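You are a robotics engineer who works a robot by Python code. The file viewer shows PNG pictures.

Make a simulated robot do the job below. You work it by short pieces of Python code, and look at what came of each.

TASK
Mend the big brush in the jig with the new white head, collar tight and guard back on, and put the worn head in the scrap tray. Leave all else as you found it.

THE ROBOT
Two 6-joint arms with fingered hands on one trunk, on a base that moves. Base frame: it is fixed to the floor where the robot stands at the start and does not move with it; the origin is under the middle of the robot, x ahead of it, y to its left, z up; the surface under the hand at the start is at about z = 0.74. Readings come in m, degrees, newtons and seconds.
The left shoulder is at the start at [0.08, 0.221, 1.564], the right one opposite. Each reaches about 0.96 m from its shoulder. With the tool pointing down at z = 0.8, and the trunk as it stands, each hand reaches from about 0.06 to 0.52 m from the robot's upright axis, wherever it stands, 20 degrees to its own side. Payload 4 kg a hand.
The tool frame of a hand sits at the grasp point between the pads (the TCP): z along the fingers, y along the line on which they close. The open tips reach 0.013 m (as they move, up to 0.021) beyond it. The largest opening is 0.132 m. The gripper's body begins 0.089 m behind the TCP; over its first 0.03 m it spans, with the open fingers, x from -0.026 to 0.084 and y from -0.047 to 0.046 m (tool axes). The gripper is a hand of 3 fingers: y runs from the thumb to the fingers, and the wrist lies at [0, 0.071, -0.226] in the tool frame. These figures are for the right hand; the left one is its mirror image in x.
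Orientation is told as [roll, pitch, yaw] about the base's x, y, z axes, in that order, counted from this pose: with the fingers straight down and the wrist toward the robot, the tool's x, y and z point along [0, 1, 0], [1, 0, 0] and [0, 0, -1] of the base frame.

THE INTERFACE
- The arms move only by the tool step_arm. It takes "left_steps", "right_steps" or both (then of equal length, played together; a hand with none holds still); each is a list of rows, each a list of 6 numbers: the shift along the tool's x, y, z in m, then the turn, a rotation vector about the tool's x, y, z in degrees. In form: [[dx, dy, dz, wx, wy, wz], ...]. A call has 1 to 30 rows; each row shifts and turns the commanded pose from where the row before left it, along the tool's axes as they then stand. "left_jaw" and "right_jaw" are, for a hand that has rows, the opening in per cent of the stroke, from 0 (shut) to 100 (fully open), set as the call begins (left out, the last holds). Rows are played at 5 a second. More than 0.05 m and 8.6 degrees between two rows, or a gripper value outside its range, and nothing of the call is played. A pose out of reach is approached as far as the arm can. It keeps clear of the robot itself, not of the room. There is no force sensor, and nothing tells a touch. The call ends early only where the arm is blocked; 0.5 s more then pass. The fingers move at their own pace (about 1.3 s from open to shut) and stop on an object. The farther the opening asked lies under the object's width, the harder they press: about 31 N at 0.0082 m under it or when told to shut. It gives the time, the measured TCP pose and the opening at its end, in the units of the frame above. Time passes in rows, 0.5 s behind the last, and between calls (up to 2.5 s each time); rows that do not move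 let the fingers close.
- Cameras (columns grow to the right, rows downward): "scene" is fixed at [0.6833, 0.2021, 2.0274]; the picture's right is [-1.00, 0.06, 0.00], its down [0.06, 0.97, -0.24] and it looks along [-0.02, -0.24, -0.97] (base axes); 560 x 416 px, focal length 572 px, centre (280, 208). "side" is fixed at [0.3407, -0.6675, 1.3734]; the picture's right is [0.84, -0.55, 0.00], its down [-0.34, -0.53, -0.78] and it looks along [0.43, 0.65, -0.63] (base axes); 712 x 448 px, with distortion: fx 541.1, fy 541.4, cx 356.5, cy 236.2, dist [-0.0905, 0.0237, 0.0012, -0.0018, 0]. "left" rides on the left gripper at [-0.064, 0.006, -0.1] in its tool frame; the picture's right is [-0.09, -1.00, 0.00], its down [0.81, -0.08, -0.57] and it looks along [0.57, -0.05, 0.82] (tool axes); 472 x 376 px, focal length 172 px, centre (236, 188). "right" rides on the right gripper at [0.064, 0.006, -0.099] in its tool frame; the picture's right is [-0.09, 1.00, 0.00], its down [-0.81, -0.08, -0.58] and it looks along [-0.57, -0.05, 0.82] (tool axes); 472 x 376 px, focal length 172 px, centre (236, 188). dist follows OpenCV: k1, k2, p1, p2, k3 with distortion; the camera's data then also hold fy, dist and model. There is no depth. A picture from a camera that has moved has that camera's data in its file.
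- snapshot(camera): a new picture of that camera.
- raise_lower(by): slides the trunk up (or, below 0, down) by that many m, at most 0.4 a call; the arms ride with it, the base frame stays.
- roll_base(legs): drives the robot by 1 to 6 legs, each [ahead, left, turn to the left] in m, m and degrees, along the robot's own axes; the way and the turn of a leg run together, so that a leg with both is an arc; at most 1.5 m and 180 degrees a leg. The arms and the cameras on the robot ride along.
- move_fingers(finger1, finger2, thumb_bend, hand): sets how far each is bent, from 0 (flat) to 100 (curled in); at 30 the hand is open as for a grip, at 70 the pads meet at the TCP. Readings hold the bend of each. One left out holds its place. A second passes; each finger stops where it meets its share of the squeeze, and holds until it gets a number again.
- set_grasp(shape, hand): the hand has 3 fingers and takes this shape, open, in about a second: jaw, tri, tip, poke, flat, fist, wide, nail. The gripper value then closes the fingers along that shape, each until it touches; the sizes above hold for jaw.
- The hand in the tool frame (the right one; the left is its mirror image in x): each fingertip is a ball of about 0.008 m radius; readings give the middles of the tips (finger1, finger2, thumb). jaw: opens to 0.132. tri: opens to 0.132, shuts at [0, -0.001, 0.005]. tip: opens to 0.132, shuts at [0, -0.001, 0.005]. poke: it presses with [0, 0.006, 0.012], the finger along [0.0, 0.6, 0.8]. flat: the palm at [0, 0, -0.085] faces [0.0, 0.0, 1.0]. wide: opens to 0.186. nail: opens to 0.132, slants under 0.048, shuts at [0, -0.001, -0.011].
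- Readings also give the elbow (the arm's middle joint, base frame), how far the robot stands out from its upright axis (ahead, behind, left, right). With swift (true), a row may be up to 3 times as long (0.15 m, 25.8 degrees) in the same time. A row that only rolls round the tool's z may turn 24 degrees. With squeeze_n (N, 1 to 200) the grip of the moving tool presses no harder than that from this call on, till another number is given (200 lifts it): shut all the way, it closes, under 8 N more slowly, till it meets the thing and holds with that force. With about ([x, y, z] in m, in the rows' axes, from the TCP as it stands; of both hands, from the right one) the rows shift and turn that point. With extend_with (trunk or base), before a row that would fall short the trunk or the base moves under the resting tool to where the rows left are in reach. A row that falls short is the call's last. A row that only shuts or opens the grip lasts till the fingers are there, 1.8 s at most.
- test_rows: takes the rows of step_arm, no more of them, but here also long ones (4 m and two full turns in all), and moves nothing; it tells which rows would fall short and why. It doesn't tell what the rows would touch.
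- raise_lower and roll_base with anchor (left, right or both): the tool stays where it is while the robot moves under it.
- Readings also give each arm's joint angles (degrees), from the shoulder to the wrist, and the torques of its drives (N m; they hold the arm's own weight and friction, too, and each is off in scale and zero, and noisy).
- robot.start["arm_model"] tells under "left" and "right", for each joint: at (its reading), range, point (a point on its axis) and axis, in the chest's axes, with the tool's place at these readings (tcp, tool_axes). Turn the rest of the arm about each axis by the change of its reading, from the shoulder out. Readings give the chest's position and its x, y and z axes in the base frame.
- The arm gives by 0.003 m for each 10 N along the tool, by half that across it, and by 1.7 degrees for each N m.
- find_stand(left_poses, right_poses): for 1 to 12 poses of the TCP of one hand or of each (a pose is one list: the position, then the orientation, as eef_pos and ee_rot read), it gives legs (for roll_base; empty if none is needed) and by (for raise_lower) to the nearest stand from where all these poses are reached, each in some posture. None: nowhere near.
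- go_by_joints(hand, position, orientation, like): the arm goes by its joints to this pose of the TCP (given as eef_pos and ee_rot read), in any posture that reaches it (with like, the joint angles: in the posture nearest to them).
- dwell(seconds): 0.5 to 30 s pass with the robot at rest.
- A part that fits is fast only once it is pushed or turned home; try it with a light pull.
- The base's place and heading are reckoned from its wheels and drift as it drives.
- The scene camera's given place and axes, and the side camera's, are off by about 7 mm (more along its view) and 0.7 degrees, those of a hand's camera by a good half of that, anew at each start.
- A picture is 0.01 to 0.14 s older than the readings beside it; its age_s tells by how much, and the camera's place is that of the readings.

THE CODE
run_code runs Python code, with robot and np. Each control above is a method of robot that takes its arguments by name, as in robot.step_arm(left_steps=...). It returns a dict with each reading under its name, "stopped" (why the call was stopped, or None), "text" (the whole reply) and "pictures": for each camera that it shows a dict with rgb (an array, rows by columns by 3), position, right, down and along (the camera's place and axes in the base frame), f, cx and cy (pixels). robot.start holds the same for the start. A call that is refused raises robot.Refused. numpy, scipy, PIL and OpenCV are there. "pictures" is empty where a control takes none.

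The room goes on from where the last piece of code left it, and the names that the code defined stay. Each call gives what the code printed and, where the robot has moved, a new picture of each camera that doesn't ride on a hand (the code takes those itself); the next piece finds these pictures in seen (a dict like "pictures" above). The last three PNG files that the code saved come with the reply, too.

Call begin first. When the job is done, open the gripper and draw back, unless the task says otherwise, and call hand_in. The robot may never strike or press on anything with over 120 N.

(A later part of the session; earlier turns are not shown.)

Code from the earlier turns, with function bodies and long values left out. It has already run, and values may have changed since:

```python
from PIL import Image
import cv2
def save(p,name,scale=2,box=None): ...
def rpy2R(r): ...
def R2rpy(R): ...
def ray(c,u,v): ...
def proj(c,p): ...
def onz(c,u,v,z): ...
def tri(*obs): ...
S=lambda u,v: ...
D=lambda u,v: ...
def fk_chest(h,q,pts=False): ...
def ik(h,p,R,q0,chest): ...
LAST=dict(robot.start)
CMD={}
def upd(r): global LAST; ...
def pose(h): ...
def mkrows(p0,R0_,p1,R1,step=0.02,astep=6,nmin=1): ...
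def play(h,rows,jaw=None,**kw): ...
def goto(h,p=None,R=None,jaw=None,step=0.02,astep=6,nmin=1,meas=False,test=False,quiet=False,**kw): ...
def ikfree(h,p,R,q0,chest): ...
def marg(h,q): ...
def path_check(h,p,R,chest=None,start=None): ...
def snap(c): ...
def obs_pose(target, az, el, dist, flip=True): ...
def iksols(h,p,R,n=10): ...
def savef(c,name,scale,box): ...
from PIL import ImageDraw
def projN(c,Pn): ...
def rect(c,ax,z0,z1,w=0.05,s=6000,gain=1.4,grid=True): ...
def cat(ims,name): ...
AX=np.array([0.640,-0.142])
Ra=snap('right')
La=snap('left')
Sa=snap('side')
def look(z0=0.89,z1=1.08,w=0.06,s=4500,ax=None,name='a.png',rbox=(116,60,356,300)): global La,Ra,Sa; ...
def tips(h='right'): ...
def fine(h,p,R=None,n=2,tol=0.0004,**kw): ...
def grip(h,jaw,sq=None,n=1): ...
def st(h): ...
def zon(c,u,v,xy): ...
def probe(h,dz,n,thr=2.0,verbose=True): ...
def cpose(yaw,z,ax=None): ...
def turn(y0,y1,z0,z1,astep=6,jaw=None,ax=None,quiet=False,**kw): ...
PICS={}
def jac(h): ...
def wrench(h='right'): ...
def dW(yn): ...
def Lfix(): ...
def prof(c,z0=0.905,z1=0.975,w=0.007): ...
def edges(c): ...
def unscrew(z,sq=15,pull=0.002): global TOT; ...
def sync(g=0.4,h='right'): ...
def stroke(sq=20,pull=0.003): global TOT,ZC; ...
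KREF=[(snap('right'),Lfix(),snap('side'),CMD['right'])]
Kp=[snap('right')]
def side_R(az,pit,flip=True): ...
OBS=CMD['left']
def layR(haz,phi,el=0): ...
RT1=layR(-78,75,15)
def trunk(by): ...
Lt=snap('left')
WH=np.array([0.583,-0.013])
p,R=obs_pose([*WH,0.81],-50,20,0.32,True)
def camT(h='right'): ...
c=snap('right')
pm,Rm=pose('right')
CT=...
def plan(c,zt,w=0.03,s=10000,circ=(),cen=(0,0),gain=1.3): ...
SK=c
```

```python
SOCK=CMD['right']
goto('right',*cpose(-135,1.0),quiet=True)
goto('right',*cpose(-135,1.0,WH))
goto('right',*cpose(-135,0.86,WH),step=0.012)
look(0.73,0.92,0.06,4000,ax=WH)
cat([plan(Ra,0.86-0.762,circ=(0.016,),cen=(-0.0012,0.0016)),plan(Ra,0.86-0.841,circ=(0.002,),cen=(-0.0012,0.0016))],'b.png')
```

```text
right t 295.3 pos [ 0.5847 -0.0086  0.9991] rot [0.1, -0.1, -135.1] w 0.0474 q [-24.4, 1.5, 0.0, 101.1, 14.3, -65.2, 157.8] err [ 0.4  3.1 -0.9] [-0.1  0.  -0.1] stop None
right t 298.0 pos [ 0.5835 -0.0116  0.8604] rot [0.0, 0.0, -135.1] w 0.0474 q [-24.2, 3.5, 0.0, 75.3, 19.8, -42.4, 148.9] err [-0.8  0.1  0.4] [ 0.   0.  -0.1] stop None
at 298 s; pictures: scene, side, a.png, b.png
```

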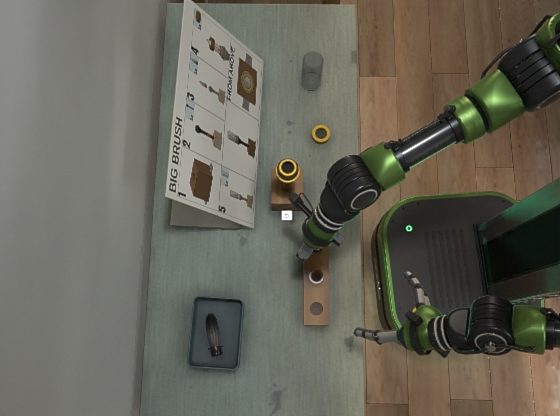

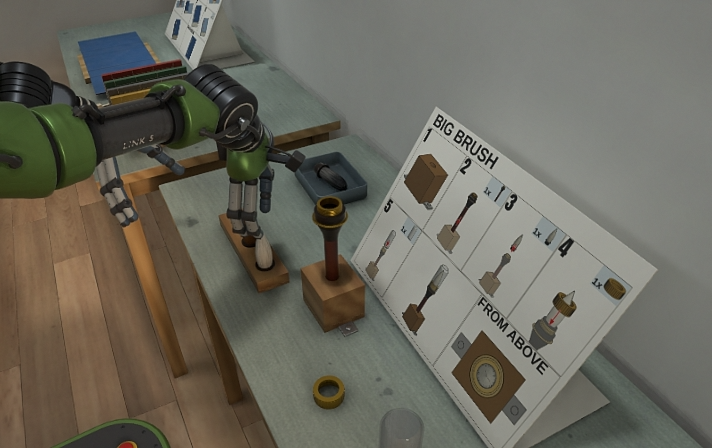

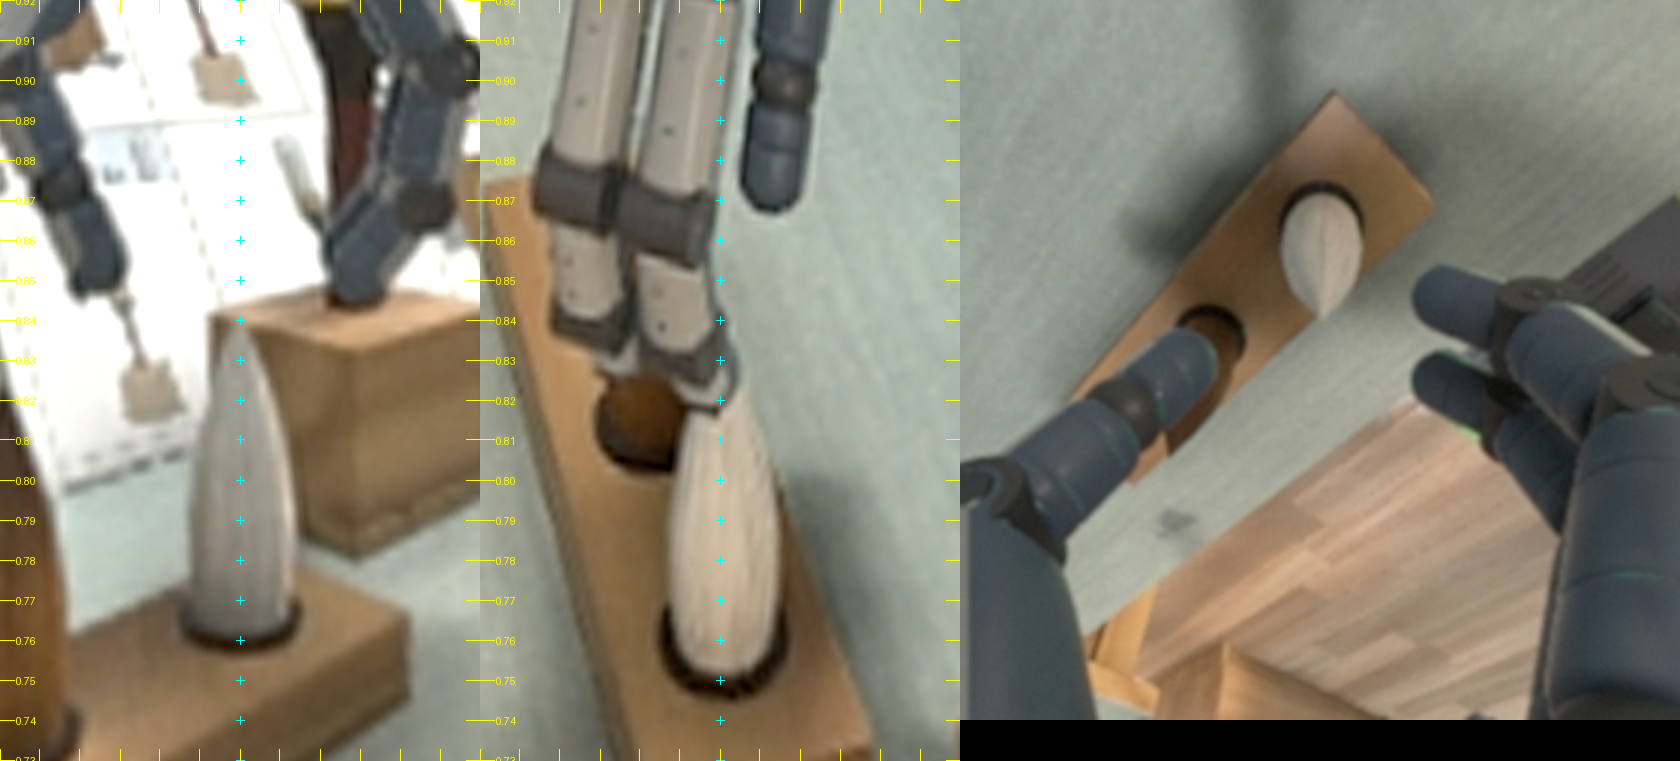

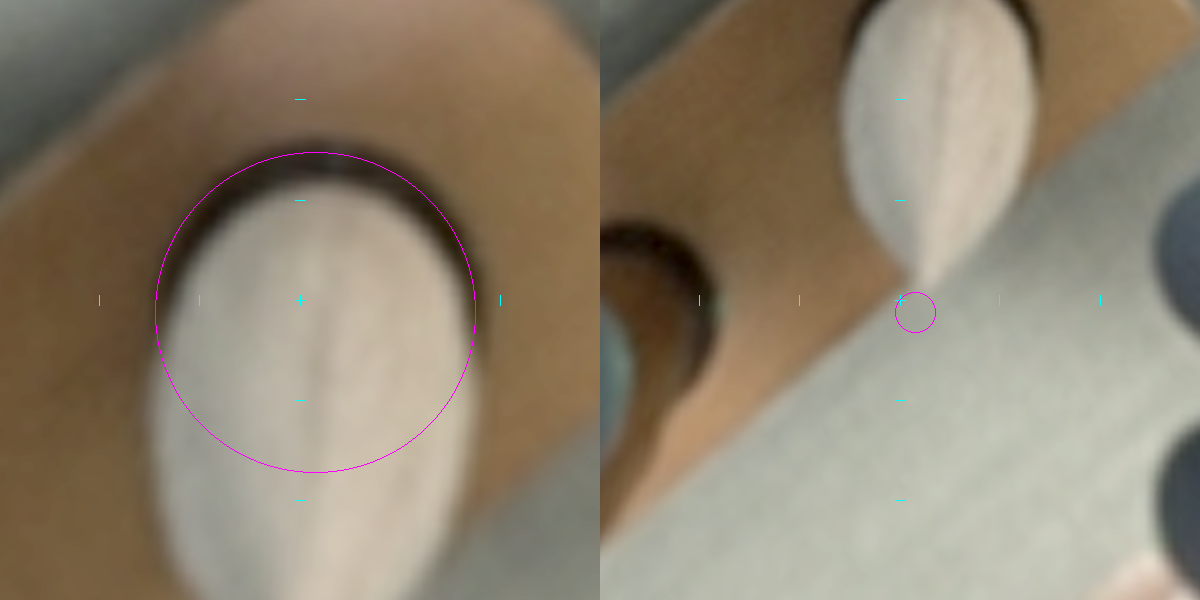

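```python
goto('right',*cpose(-135,0.789,WH),step=0.008)
look(0.73,0.90,0.06,4500,ax=WH)
cat([plan(Ra,0.789-0.763,circ=(0.016,),cen=(-0.0012,0.0016)),plan(Ra,0.789-0.839,circ=(0.002,),cen=(-0.0012,0.0016))],'b.png')
```

```text
right t 300.3 pos [ 0.5833 -0.0109  0.7873] rot [-0.1, -0.1, -135.0] w 0.0474 q [-24.3, 9.3, 0.0, 54.5, 28.3, -28.6, 138.7] err [-1.   0.8 -1.7] [-0.   0.1 -0. ] stop None
at 300 s; pictures: scene, side, a.png, b.png
```

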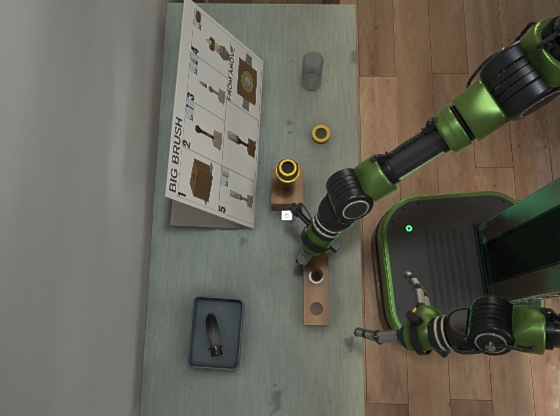

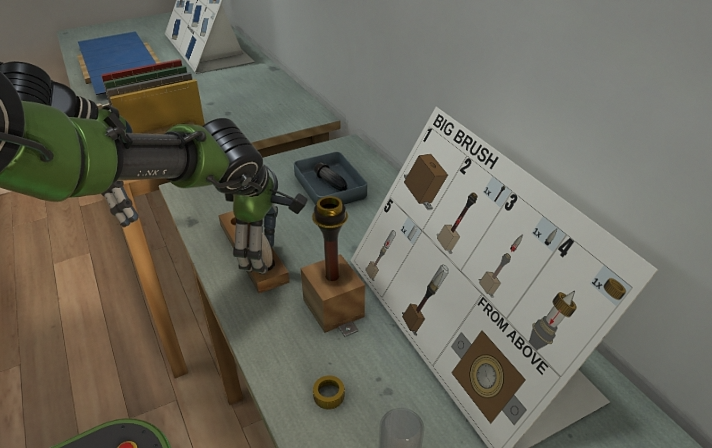

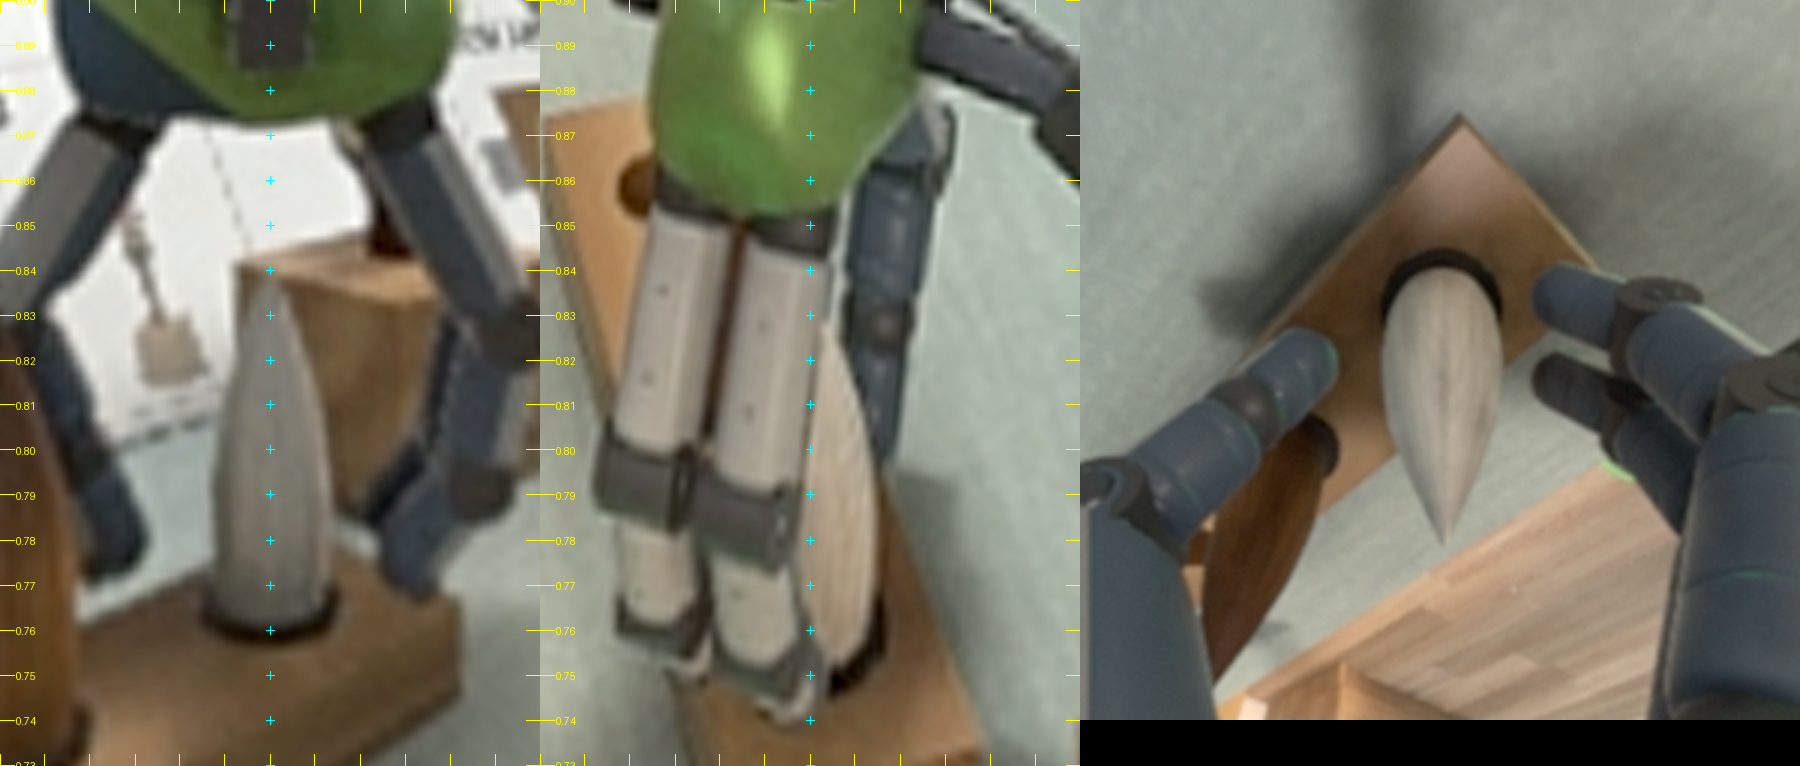

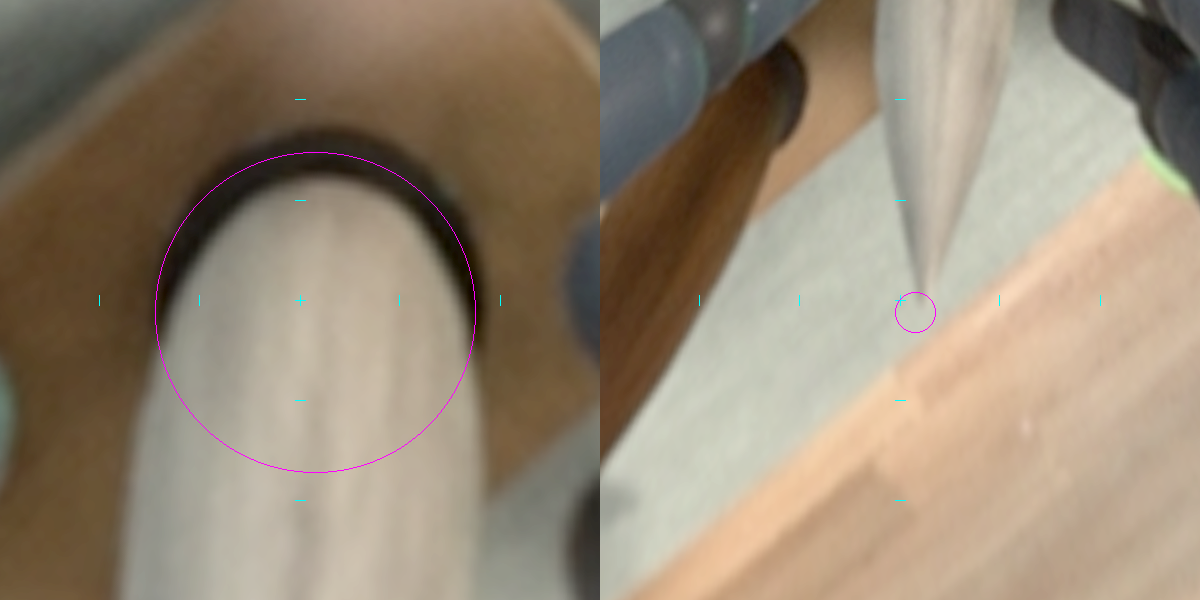

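```python
p,R=CMD['right'];goto('right',p+R@np.array([0.0012,0.0008,0]),quiet=True)
W0=snap('right')
grip('right',0,6);W1=snap('right');tips()
grip('right',0,15);tips()
W_pick=CMD['right']
goto('right',CMD['right'][0]+[0,0,0.02],step=0.003);tips()
W2=snap('right')
look(0.73,0.90,0.06,4500,ax=WH)
cat([plan(c,0.026,circ=(0.016,),cen=(-0.0012,0.0016),s=8000) for c in (W0,W1,W2)]+[plan(W2,-0.05,circ=(0.002,),cen=(-0.0012,0.0016),s=8000)],'b.png')
```

```text
right t 302.9 pos [ 0.5851 -0.0116  0.787 ] rot [0.0, 0.0, -135.0] w 0.0157 q [-24.1, 9.6, 0.0, 54.1, 28.7, -28.5, 138.0] err [ 0.5  1.5 -2. ] [0. 0. 0.] stop None
tips [[0.0125, 0.0175, 0.0061], [-0.0113, 0.0157, 0.0063], [0.0, -0.0179, 0.0037]] circle [ 0.5854 -0.0138] r 0.0114 z [0.7809 0.7807 0.7833] bend [64.0, 65.0, 65.0] tq [0.46, 10.72, 1.97, 7.38, 0.11, 0.31, -0.16]
right t 303.6 pos [ 0.5851 -0.0118  0.7869] rot [0.0, -0.1, -135.0] w 0.0165 q [-24.1, 9.6, 0.0, 54.0, 28.7, -28.5, 138.1] err [ 0.5  1.3 -2.1] [-0.1  0.1 -0. ] stop None
tips [[0.0125, 0.0175, 0.0061], [-0.012, 0.0157, 0.0049], [-0.0001, -0.017, 0.0043]] circle [ 0.5846 -0.0142] r 0.0111 z [0.7808 0.782  0.7826] bend [65.0, 66.0, 65.0] tq [0.49, 10.64, 2.06, 7.9, 0.11, 0.3, -0.09]
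right t 305.4 pos [ 0.5846 -0.0136  0.807 ] rot [0.0, 0.0, -135.0] w 0.0165 q [-23.8, 7.1, 0.0, 61.3, 25.3, -32.9, 141.8] err [ 0.  -0.5 -2. ] [0. 0. 0.] stop None
tips [[0.0125, 0.0175, 0.0061], [-0.012, 0.0157, 0.0049], [-0.0001, -0.017, 0.0043]] circle [ 0.5841 -0.016 ] r 0.0111 z [0.8009 0.8021 0.8027] bend [65.0, 66.0, 65.0] tq [1.25, 9.17, 1.8, 8.12, 0.04, 0.16, -0.11]
at 305 s; pictures: scene, side, a.png, b.png
```

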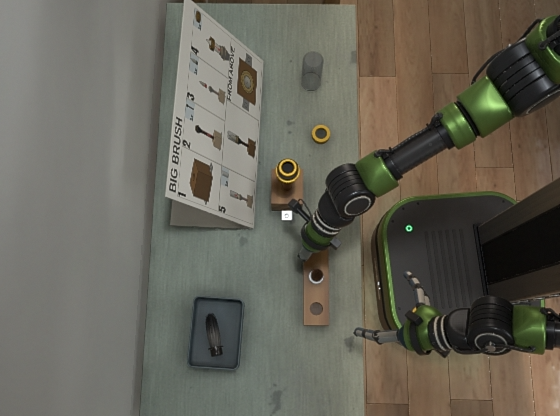

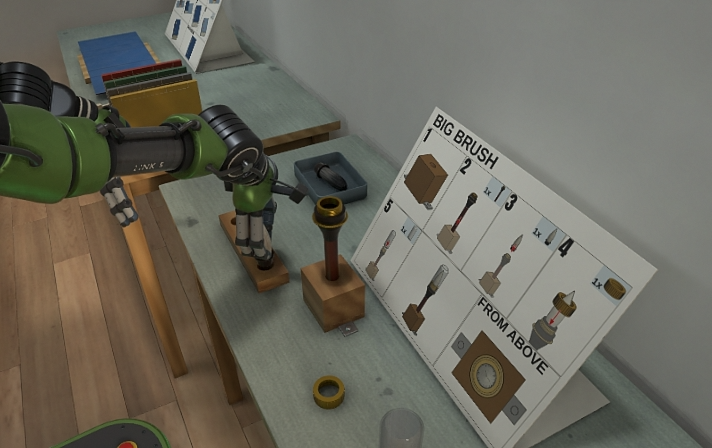

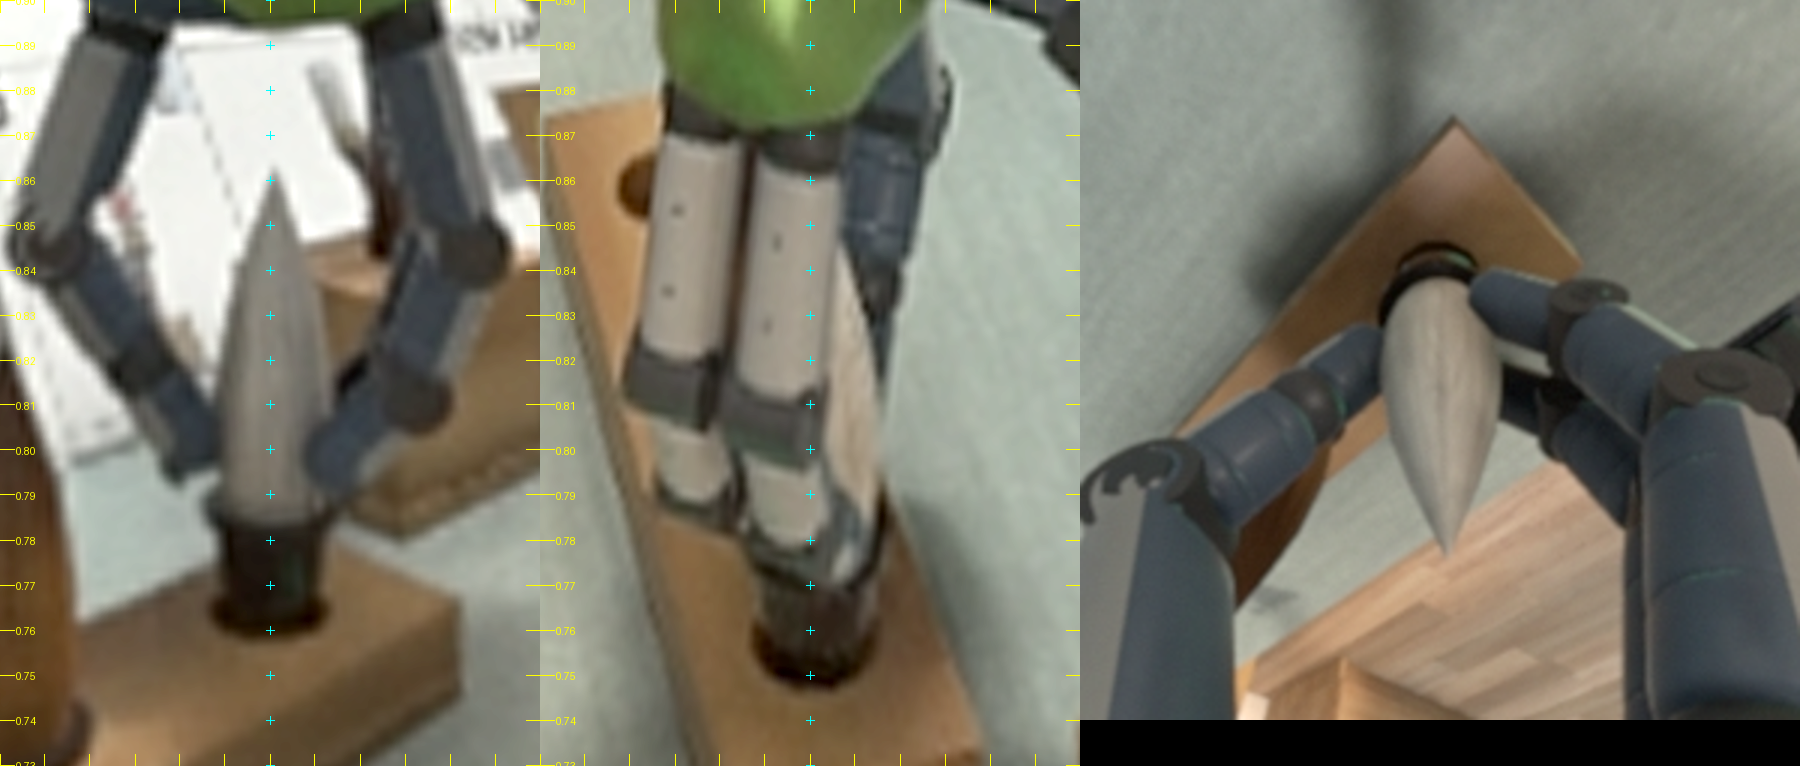

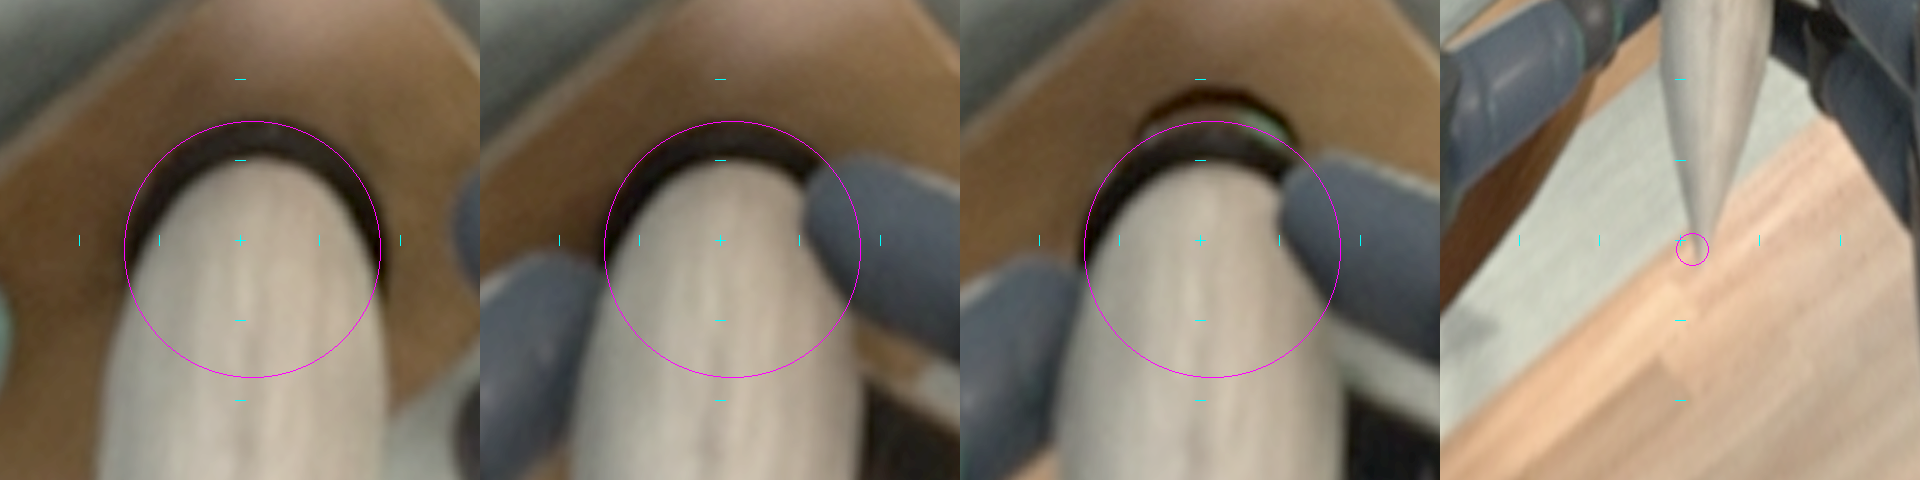

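```python
goto('right',[*CMD['right'][0][:2],1.02],step=0.012)
goto('right',[*SOCK[0][:2],1.02],SOCK[1],step=0.012)
p,R=obs_pose([*AX,0.96],-55,8,0.32,True);path_check('left',p,R);goto('left',p,R)
r=upd(robot.move_fingers(finger1=10,finger2=10,thumb_bend=10,hand='left'))
goto('left',*OBS,step=0.012)
goto('right',[*SOCK[0][:2],0.992],step=0.005);tips()
def look2(z0=0.9,z1=1.04,w=0.035,s=6500,name='a.png',rbox=(186,110,286,260)):
    global Ra,La,Sa
    Ra=snap('right');La=Lfix();Sa=snap('side')
    ims=[rect(c,AX,z0,z1,w,s) for c in (La,Sa)]
    im=Image.fromarray(np.clip(255*(Ra['rgb']/255.)**0.8*1.2,0,255).astype(np.uint8)).crop(rbox)
    k=6;ims.append(im.resize((im.width*k,im.height*k),Image.BICUBIC))
    cat(ims,name)
look2()
cat([plan(Ra,0.992-0.945,circ=(0.013,0.0165),cen=(-0.0012,0.0016)),plan(Ra,0.026,circ=(0.016,),cen=(-0.0012,0.0016))],'b.png')
```

```text
right t 309.4 pos [ 0.5844 -0.0135  1.0193] rot [0.0, 0.0, -135.0] w 0.0165 q [-23.8, 1.7, 0.0, 104.2, 14.5, -68.4, 158.0] err [-0.2 -0.4 -0.7] [0. 0. 0.] stop None
right t 312.2 pos [ 0.6417 -0.142   1.0193] rot [-0.1, 0.0, -135.0] w 0.0169 q [-3.9, 5.3, 0.0, 100.0, 26.1, -74.5, 138.9] err [ 0.9 -0.1 -0.7] [ 0.1  0.1 -0. ] stop None
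left margins [36, 36, 37, 37, 38, 39, 40, 39, 38] [-27. -23.   0. 108. -33. -33. -81.]
left t 314.8 pos [0.53   0.0245 0.9853] rot [47.1, -0.2, -145.0] w 0.1307 q [-27.5, -23.6, 0.0, 109.0, -34.2, -33.6, -79.6] err [-0.1 -0.9  2.2] [-0.2  0.1  0. ] stop None
left t 317.7 pos [ 0.5915 -0.044   0.9722] rot [47.1, -0.6, -149.8] w 0.1747 q [-30.4, -10.0, 0.0, 96.3, -30.8, -33.5, -83.6] err [ 1.8 -1.1  1.6] [-0.4  0.5  0.2] stop None
right t 319.3 pos [ 0.6404 -0.1436  0.99  ] rot [-0.1, 0.0, -135.0] w 0.0169 q [-3.9, 4.5, 0.0, 96.0, 26.7, -70.3, 136.7] err [-0.4 -1.7 -2. ] [ 0.1  0.1 -0. ] stop None
tips [[0.0113, 0.0171, 0.0046], [-0.012, 0.0157, 0.0049], [-0.0001, -0.017, 0.0043]] circle [ 0.6395 -0.1452] r 0.0108 z [0.9854 0.9851 0.9857] bend [65.0, 66.0, 65.0] tq [0.17, 8.97, 2.11, 8.71, 0.27, 0.29, -0.12]
at 319 s; pictures: scene, side, a.png, b.png
```

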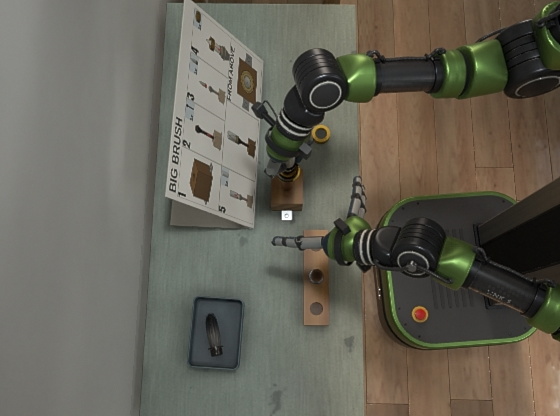

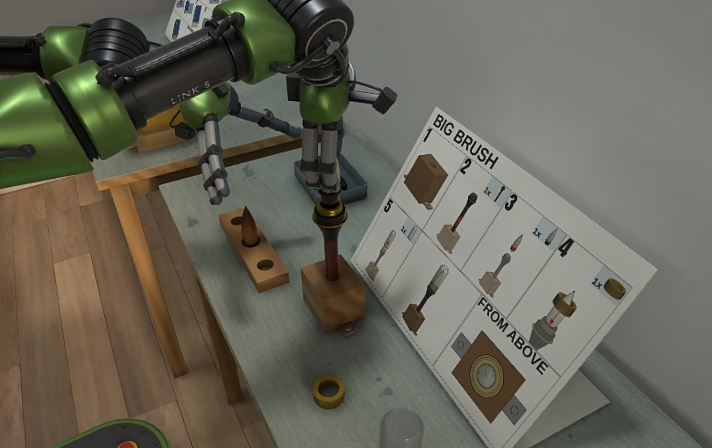

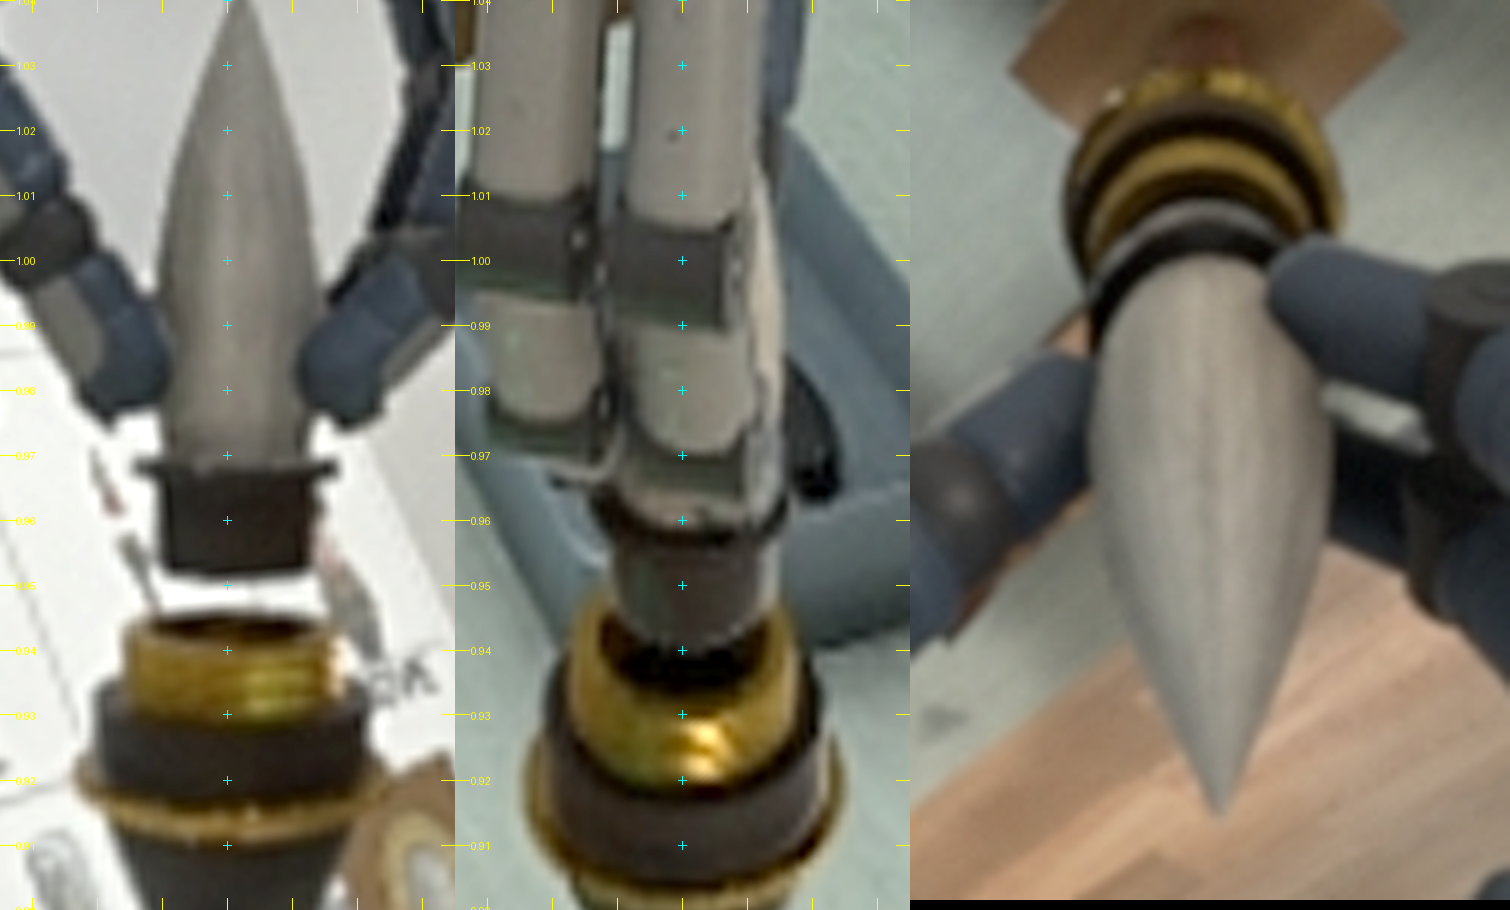

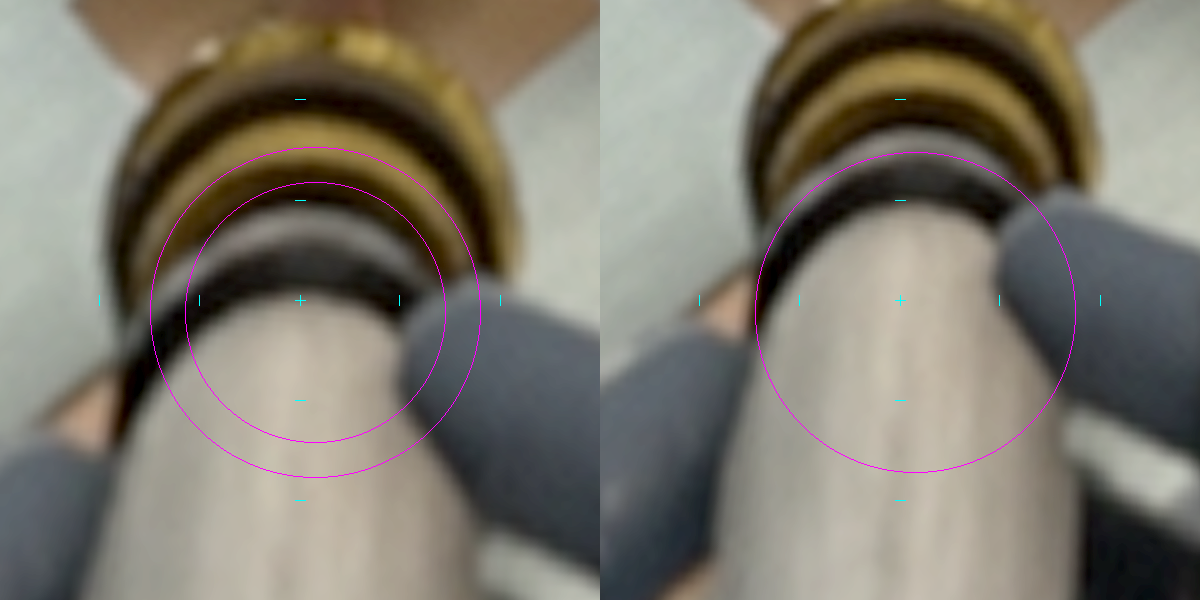

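```python
goto('right',CMD['right'][0]+[0.0002,0.0008,-0.004],step=0.002)
look2(name='b.png')
probe('right',-0.0015,6,thr=1.5)
look2()
```

```text
right t 320.1 pos [ 0.6414 -0.1405  0.987 ] rot [-0.1, 0.0, -135.0] w 0.0169 q [-4.0, 4.7, 0.0, 95.3, 26.7, -69.7, 136.5] err [ 0.4  0.6 -1. ] [ 0.1  0.1 -0. ] stop None
z 0.9865 meas [ 0.641  -0.1423  0.9857] tq [ 0.89  9.92  1.83  8.57  0.33  0.33 -0.15] w 0.0169
z 0.9850 meas [ 0.6405 -0.1409  0.9838] tq [ 0.5   9.29  2.15  9.14  0.27  0.33 -0.16] w 0.0169
z 0.9835 meas [ 0.6413 -0.1416  0.9826] tq [ 0.9  10.09  2.02  8.48  0.31  0.25 -0.14] w 0.0169
z 0.9820 meas [ 0.6407 -0.1415  0.981 ] tq [ 0.8   8.83  2.28  8.75  0.22  0.33 -0.17] w 0.0169
z 0.9805 meas [ 0.6399 -0.1413  0.9785] tq [ 0.71  9.06  2.07  8.75  0.28  0.36 -0.17] w 0.0169
z 0.9790 meas [ 0.6401 -0.1414  0.9784] tq [ 0.95  9.24  2.09  8.59  0.24  0.28 -0.19] w 0.0169
at 323 s; pictures: scene, side, b.png, a.png
```

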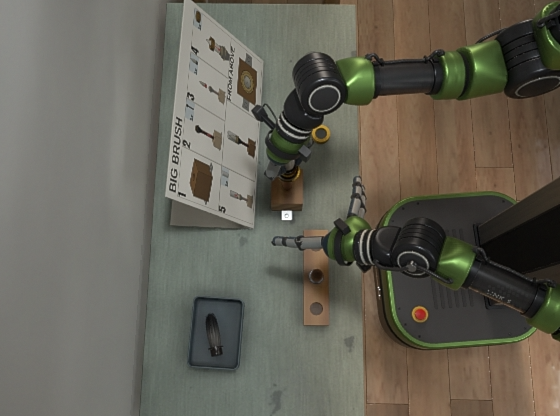

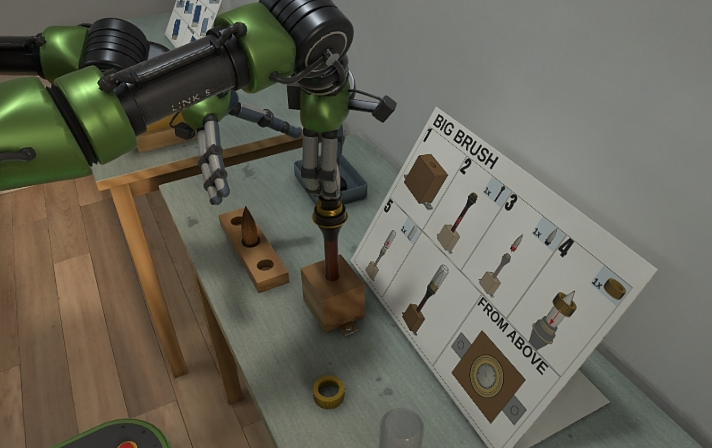

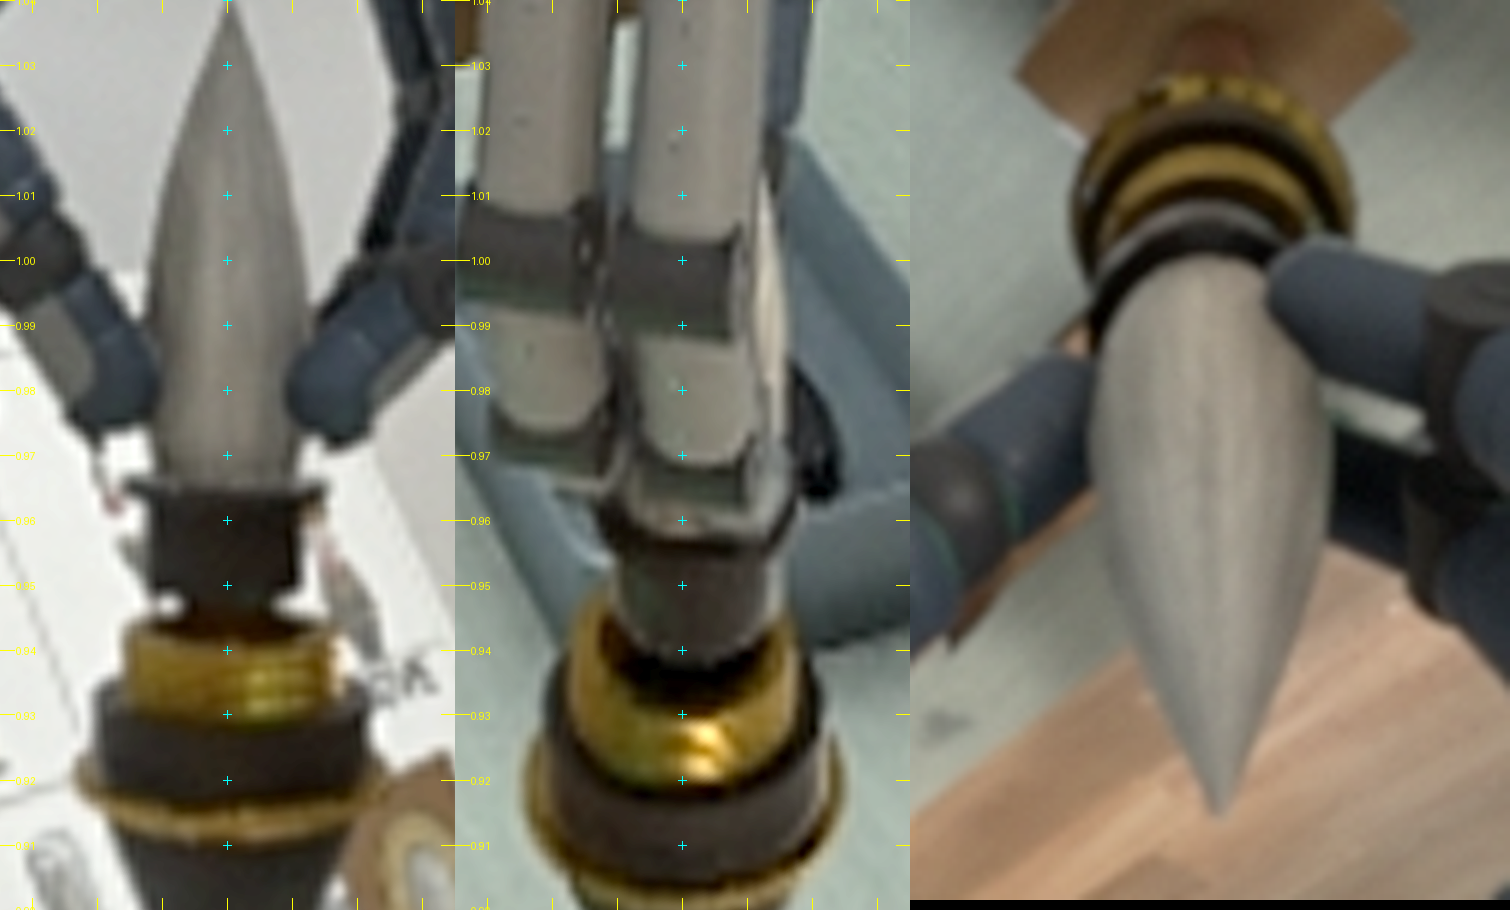

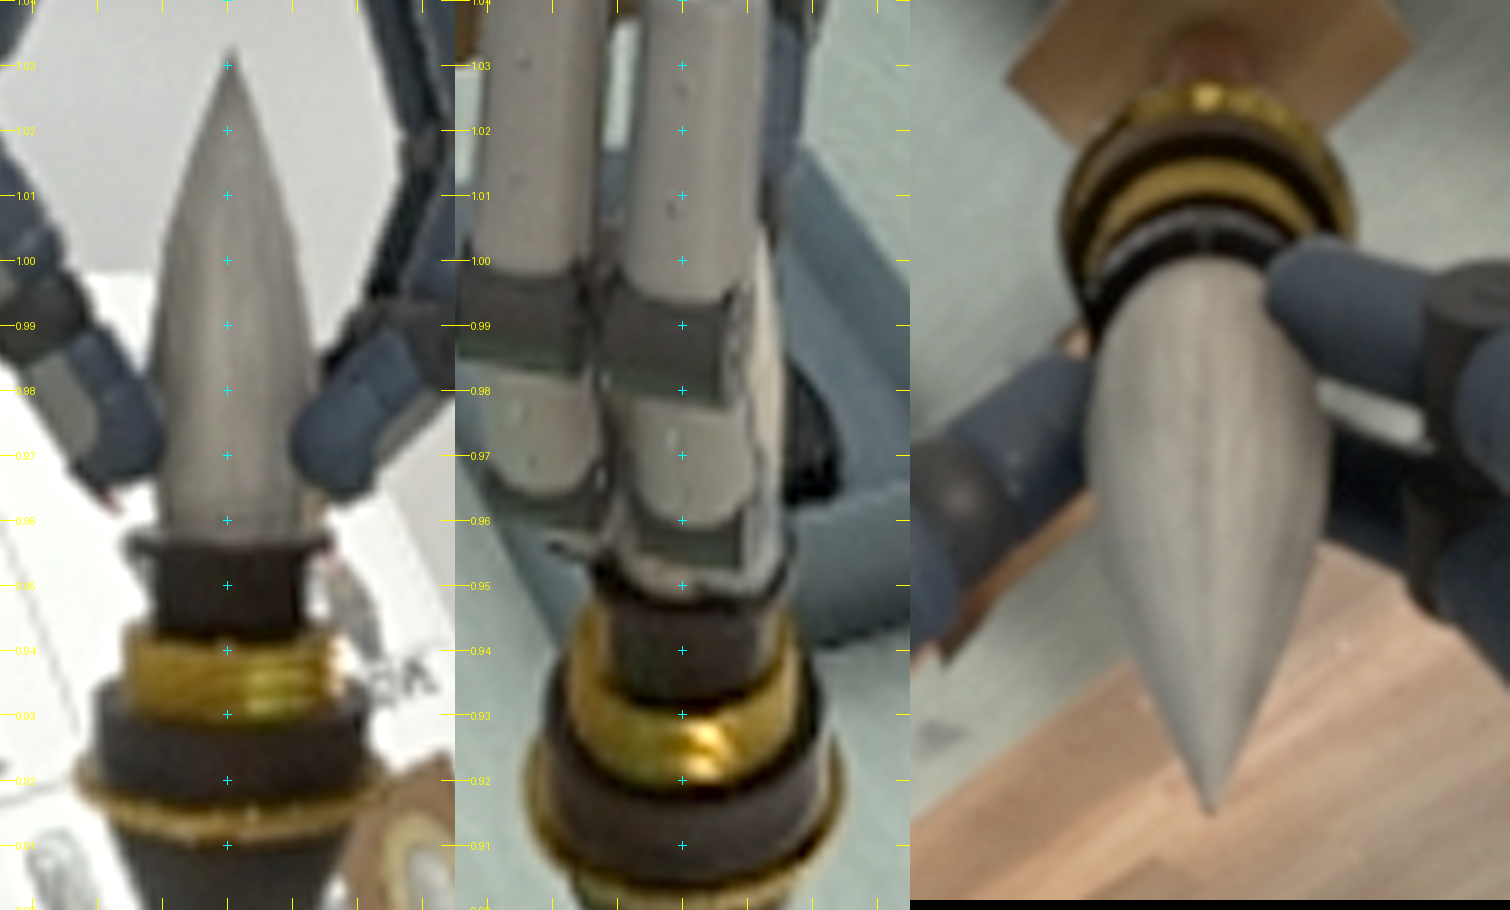

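```python
probe('right',-0.0015,10,thr=2.0)
look2()
```

```text
z 0.9775 meas [ 0.6403 -0.141   0.9765] tq [ 1.33 10.23  2.27  8.74  0.17  0.4  -0.15] w 0.0169
z 0.9760 meas [ 0.6402 -0.1415  0.9758] tq [ 0.65  8.93  2.22  8.41  0.22  0.37 -0.25] w 0.0169
z 0.9745 meas [ 0.6401 -0.1416  0.9755] tq [ 0.81  9.22  2.2   8.53  0.25  0.3  -0.15] w 0.0169
z 0.9730 meas [ 0.6401 -0.1412  0.9728] tq [ 1.01  8.98  1.54  8.91  0.23  0.32 -0.19] w 0.0169
z 0.9715 meas [ 0.6403 -0.1414  0.9713] tq [ 0.74  9.32  1.92  8.77  0.22  0.31 -0.23] w 0.0169
z 0.9700 meas [ 0.6391 -0.1415  0.9705] tq [ 1.75  7.88  1.91  8.2  -0.09  0.11 -0.21] w 0.0172
at 326 s; pictures: scene, side, a.png
```

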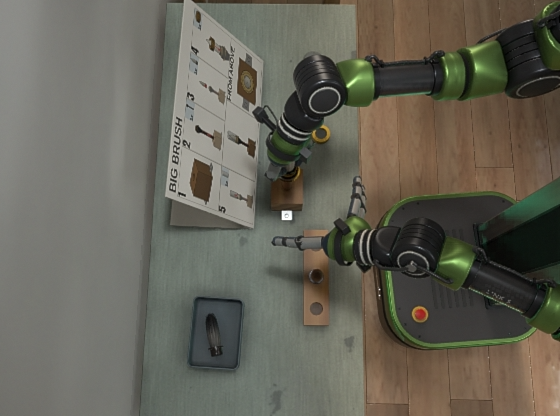

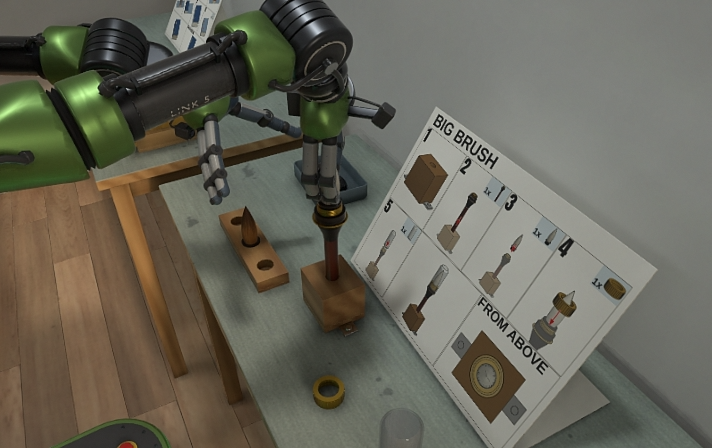

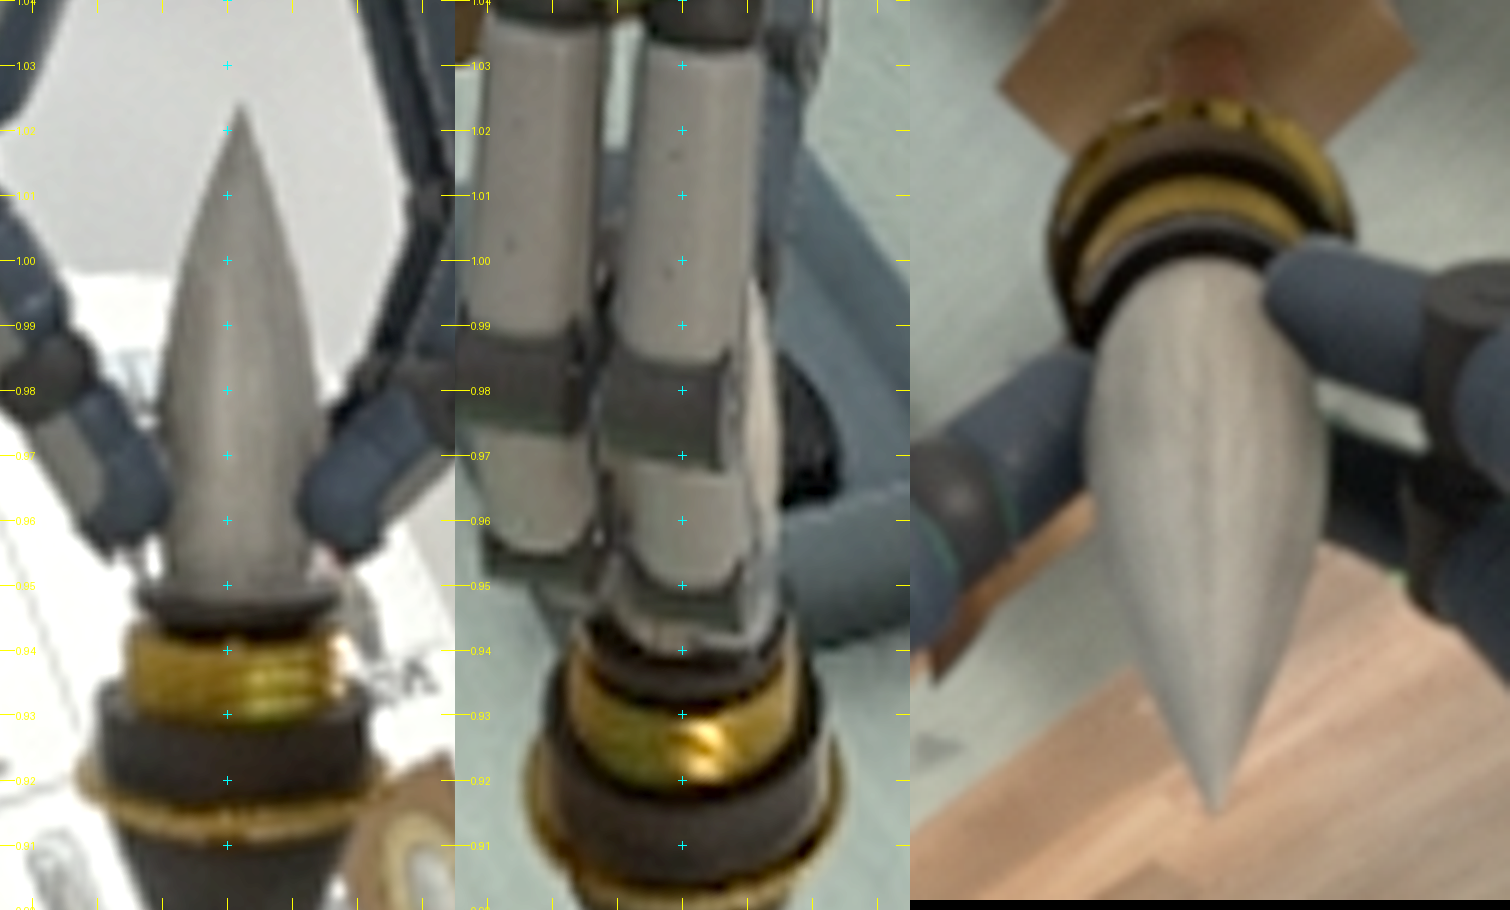

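```python
ims=[rect(La,AX,0.91,0.98,0.025,10000)]
for i in range(4):
    goto('right',CMD['right'][0]+[0.0002,0,-0.001],quiet=True)
    print(CMD['right'][0],pose('right')[0],LAST['right_joint torques'],LAST['right_grip_width'])
    ims.append(rect(Lfix(),AX,0.91,0.98,0.025,10000))
    if LAST['right_joint torques'][1]<4.5: break
cat(ims[:1]+ims[2:],'a.png')
cat([rect(KREF[2][1],AX,0.91,0.98,0.025,10000),ims[-1]],'b.png')
```

```text
[ 0.6412 -0.1411  0.969 ] [ 0.6391 -0.1416  0.9703] [0.62, 8.53, 2.07, 7.77, -0.2, 0.05, -0.13] 0.0172
[ 0.6414 -0.1411  0.968 ] [ 0.6389 -0.1426  0.9671] [1.04, 9.1, 2.02, 8.18, 0.04, 0.13, -0.17] 0.0172
[ 0.6416 -0.1411  0.967 ] [ 0.6391 -0.1419  0.9673] [1.4, 9.25, 1.76, 8.01, 0.07, 0.22, -0.24] 0.0172
[ 0.6418 -0.1411  0.966 ] [ 0.6394 -0.1418  0.9671] [0.64, 8.87, 2.04, 8.11, 0.11, 0.31, -0.17] 0.017
at 328 s; pictures: scene, side, a.png, b.png
```

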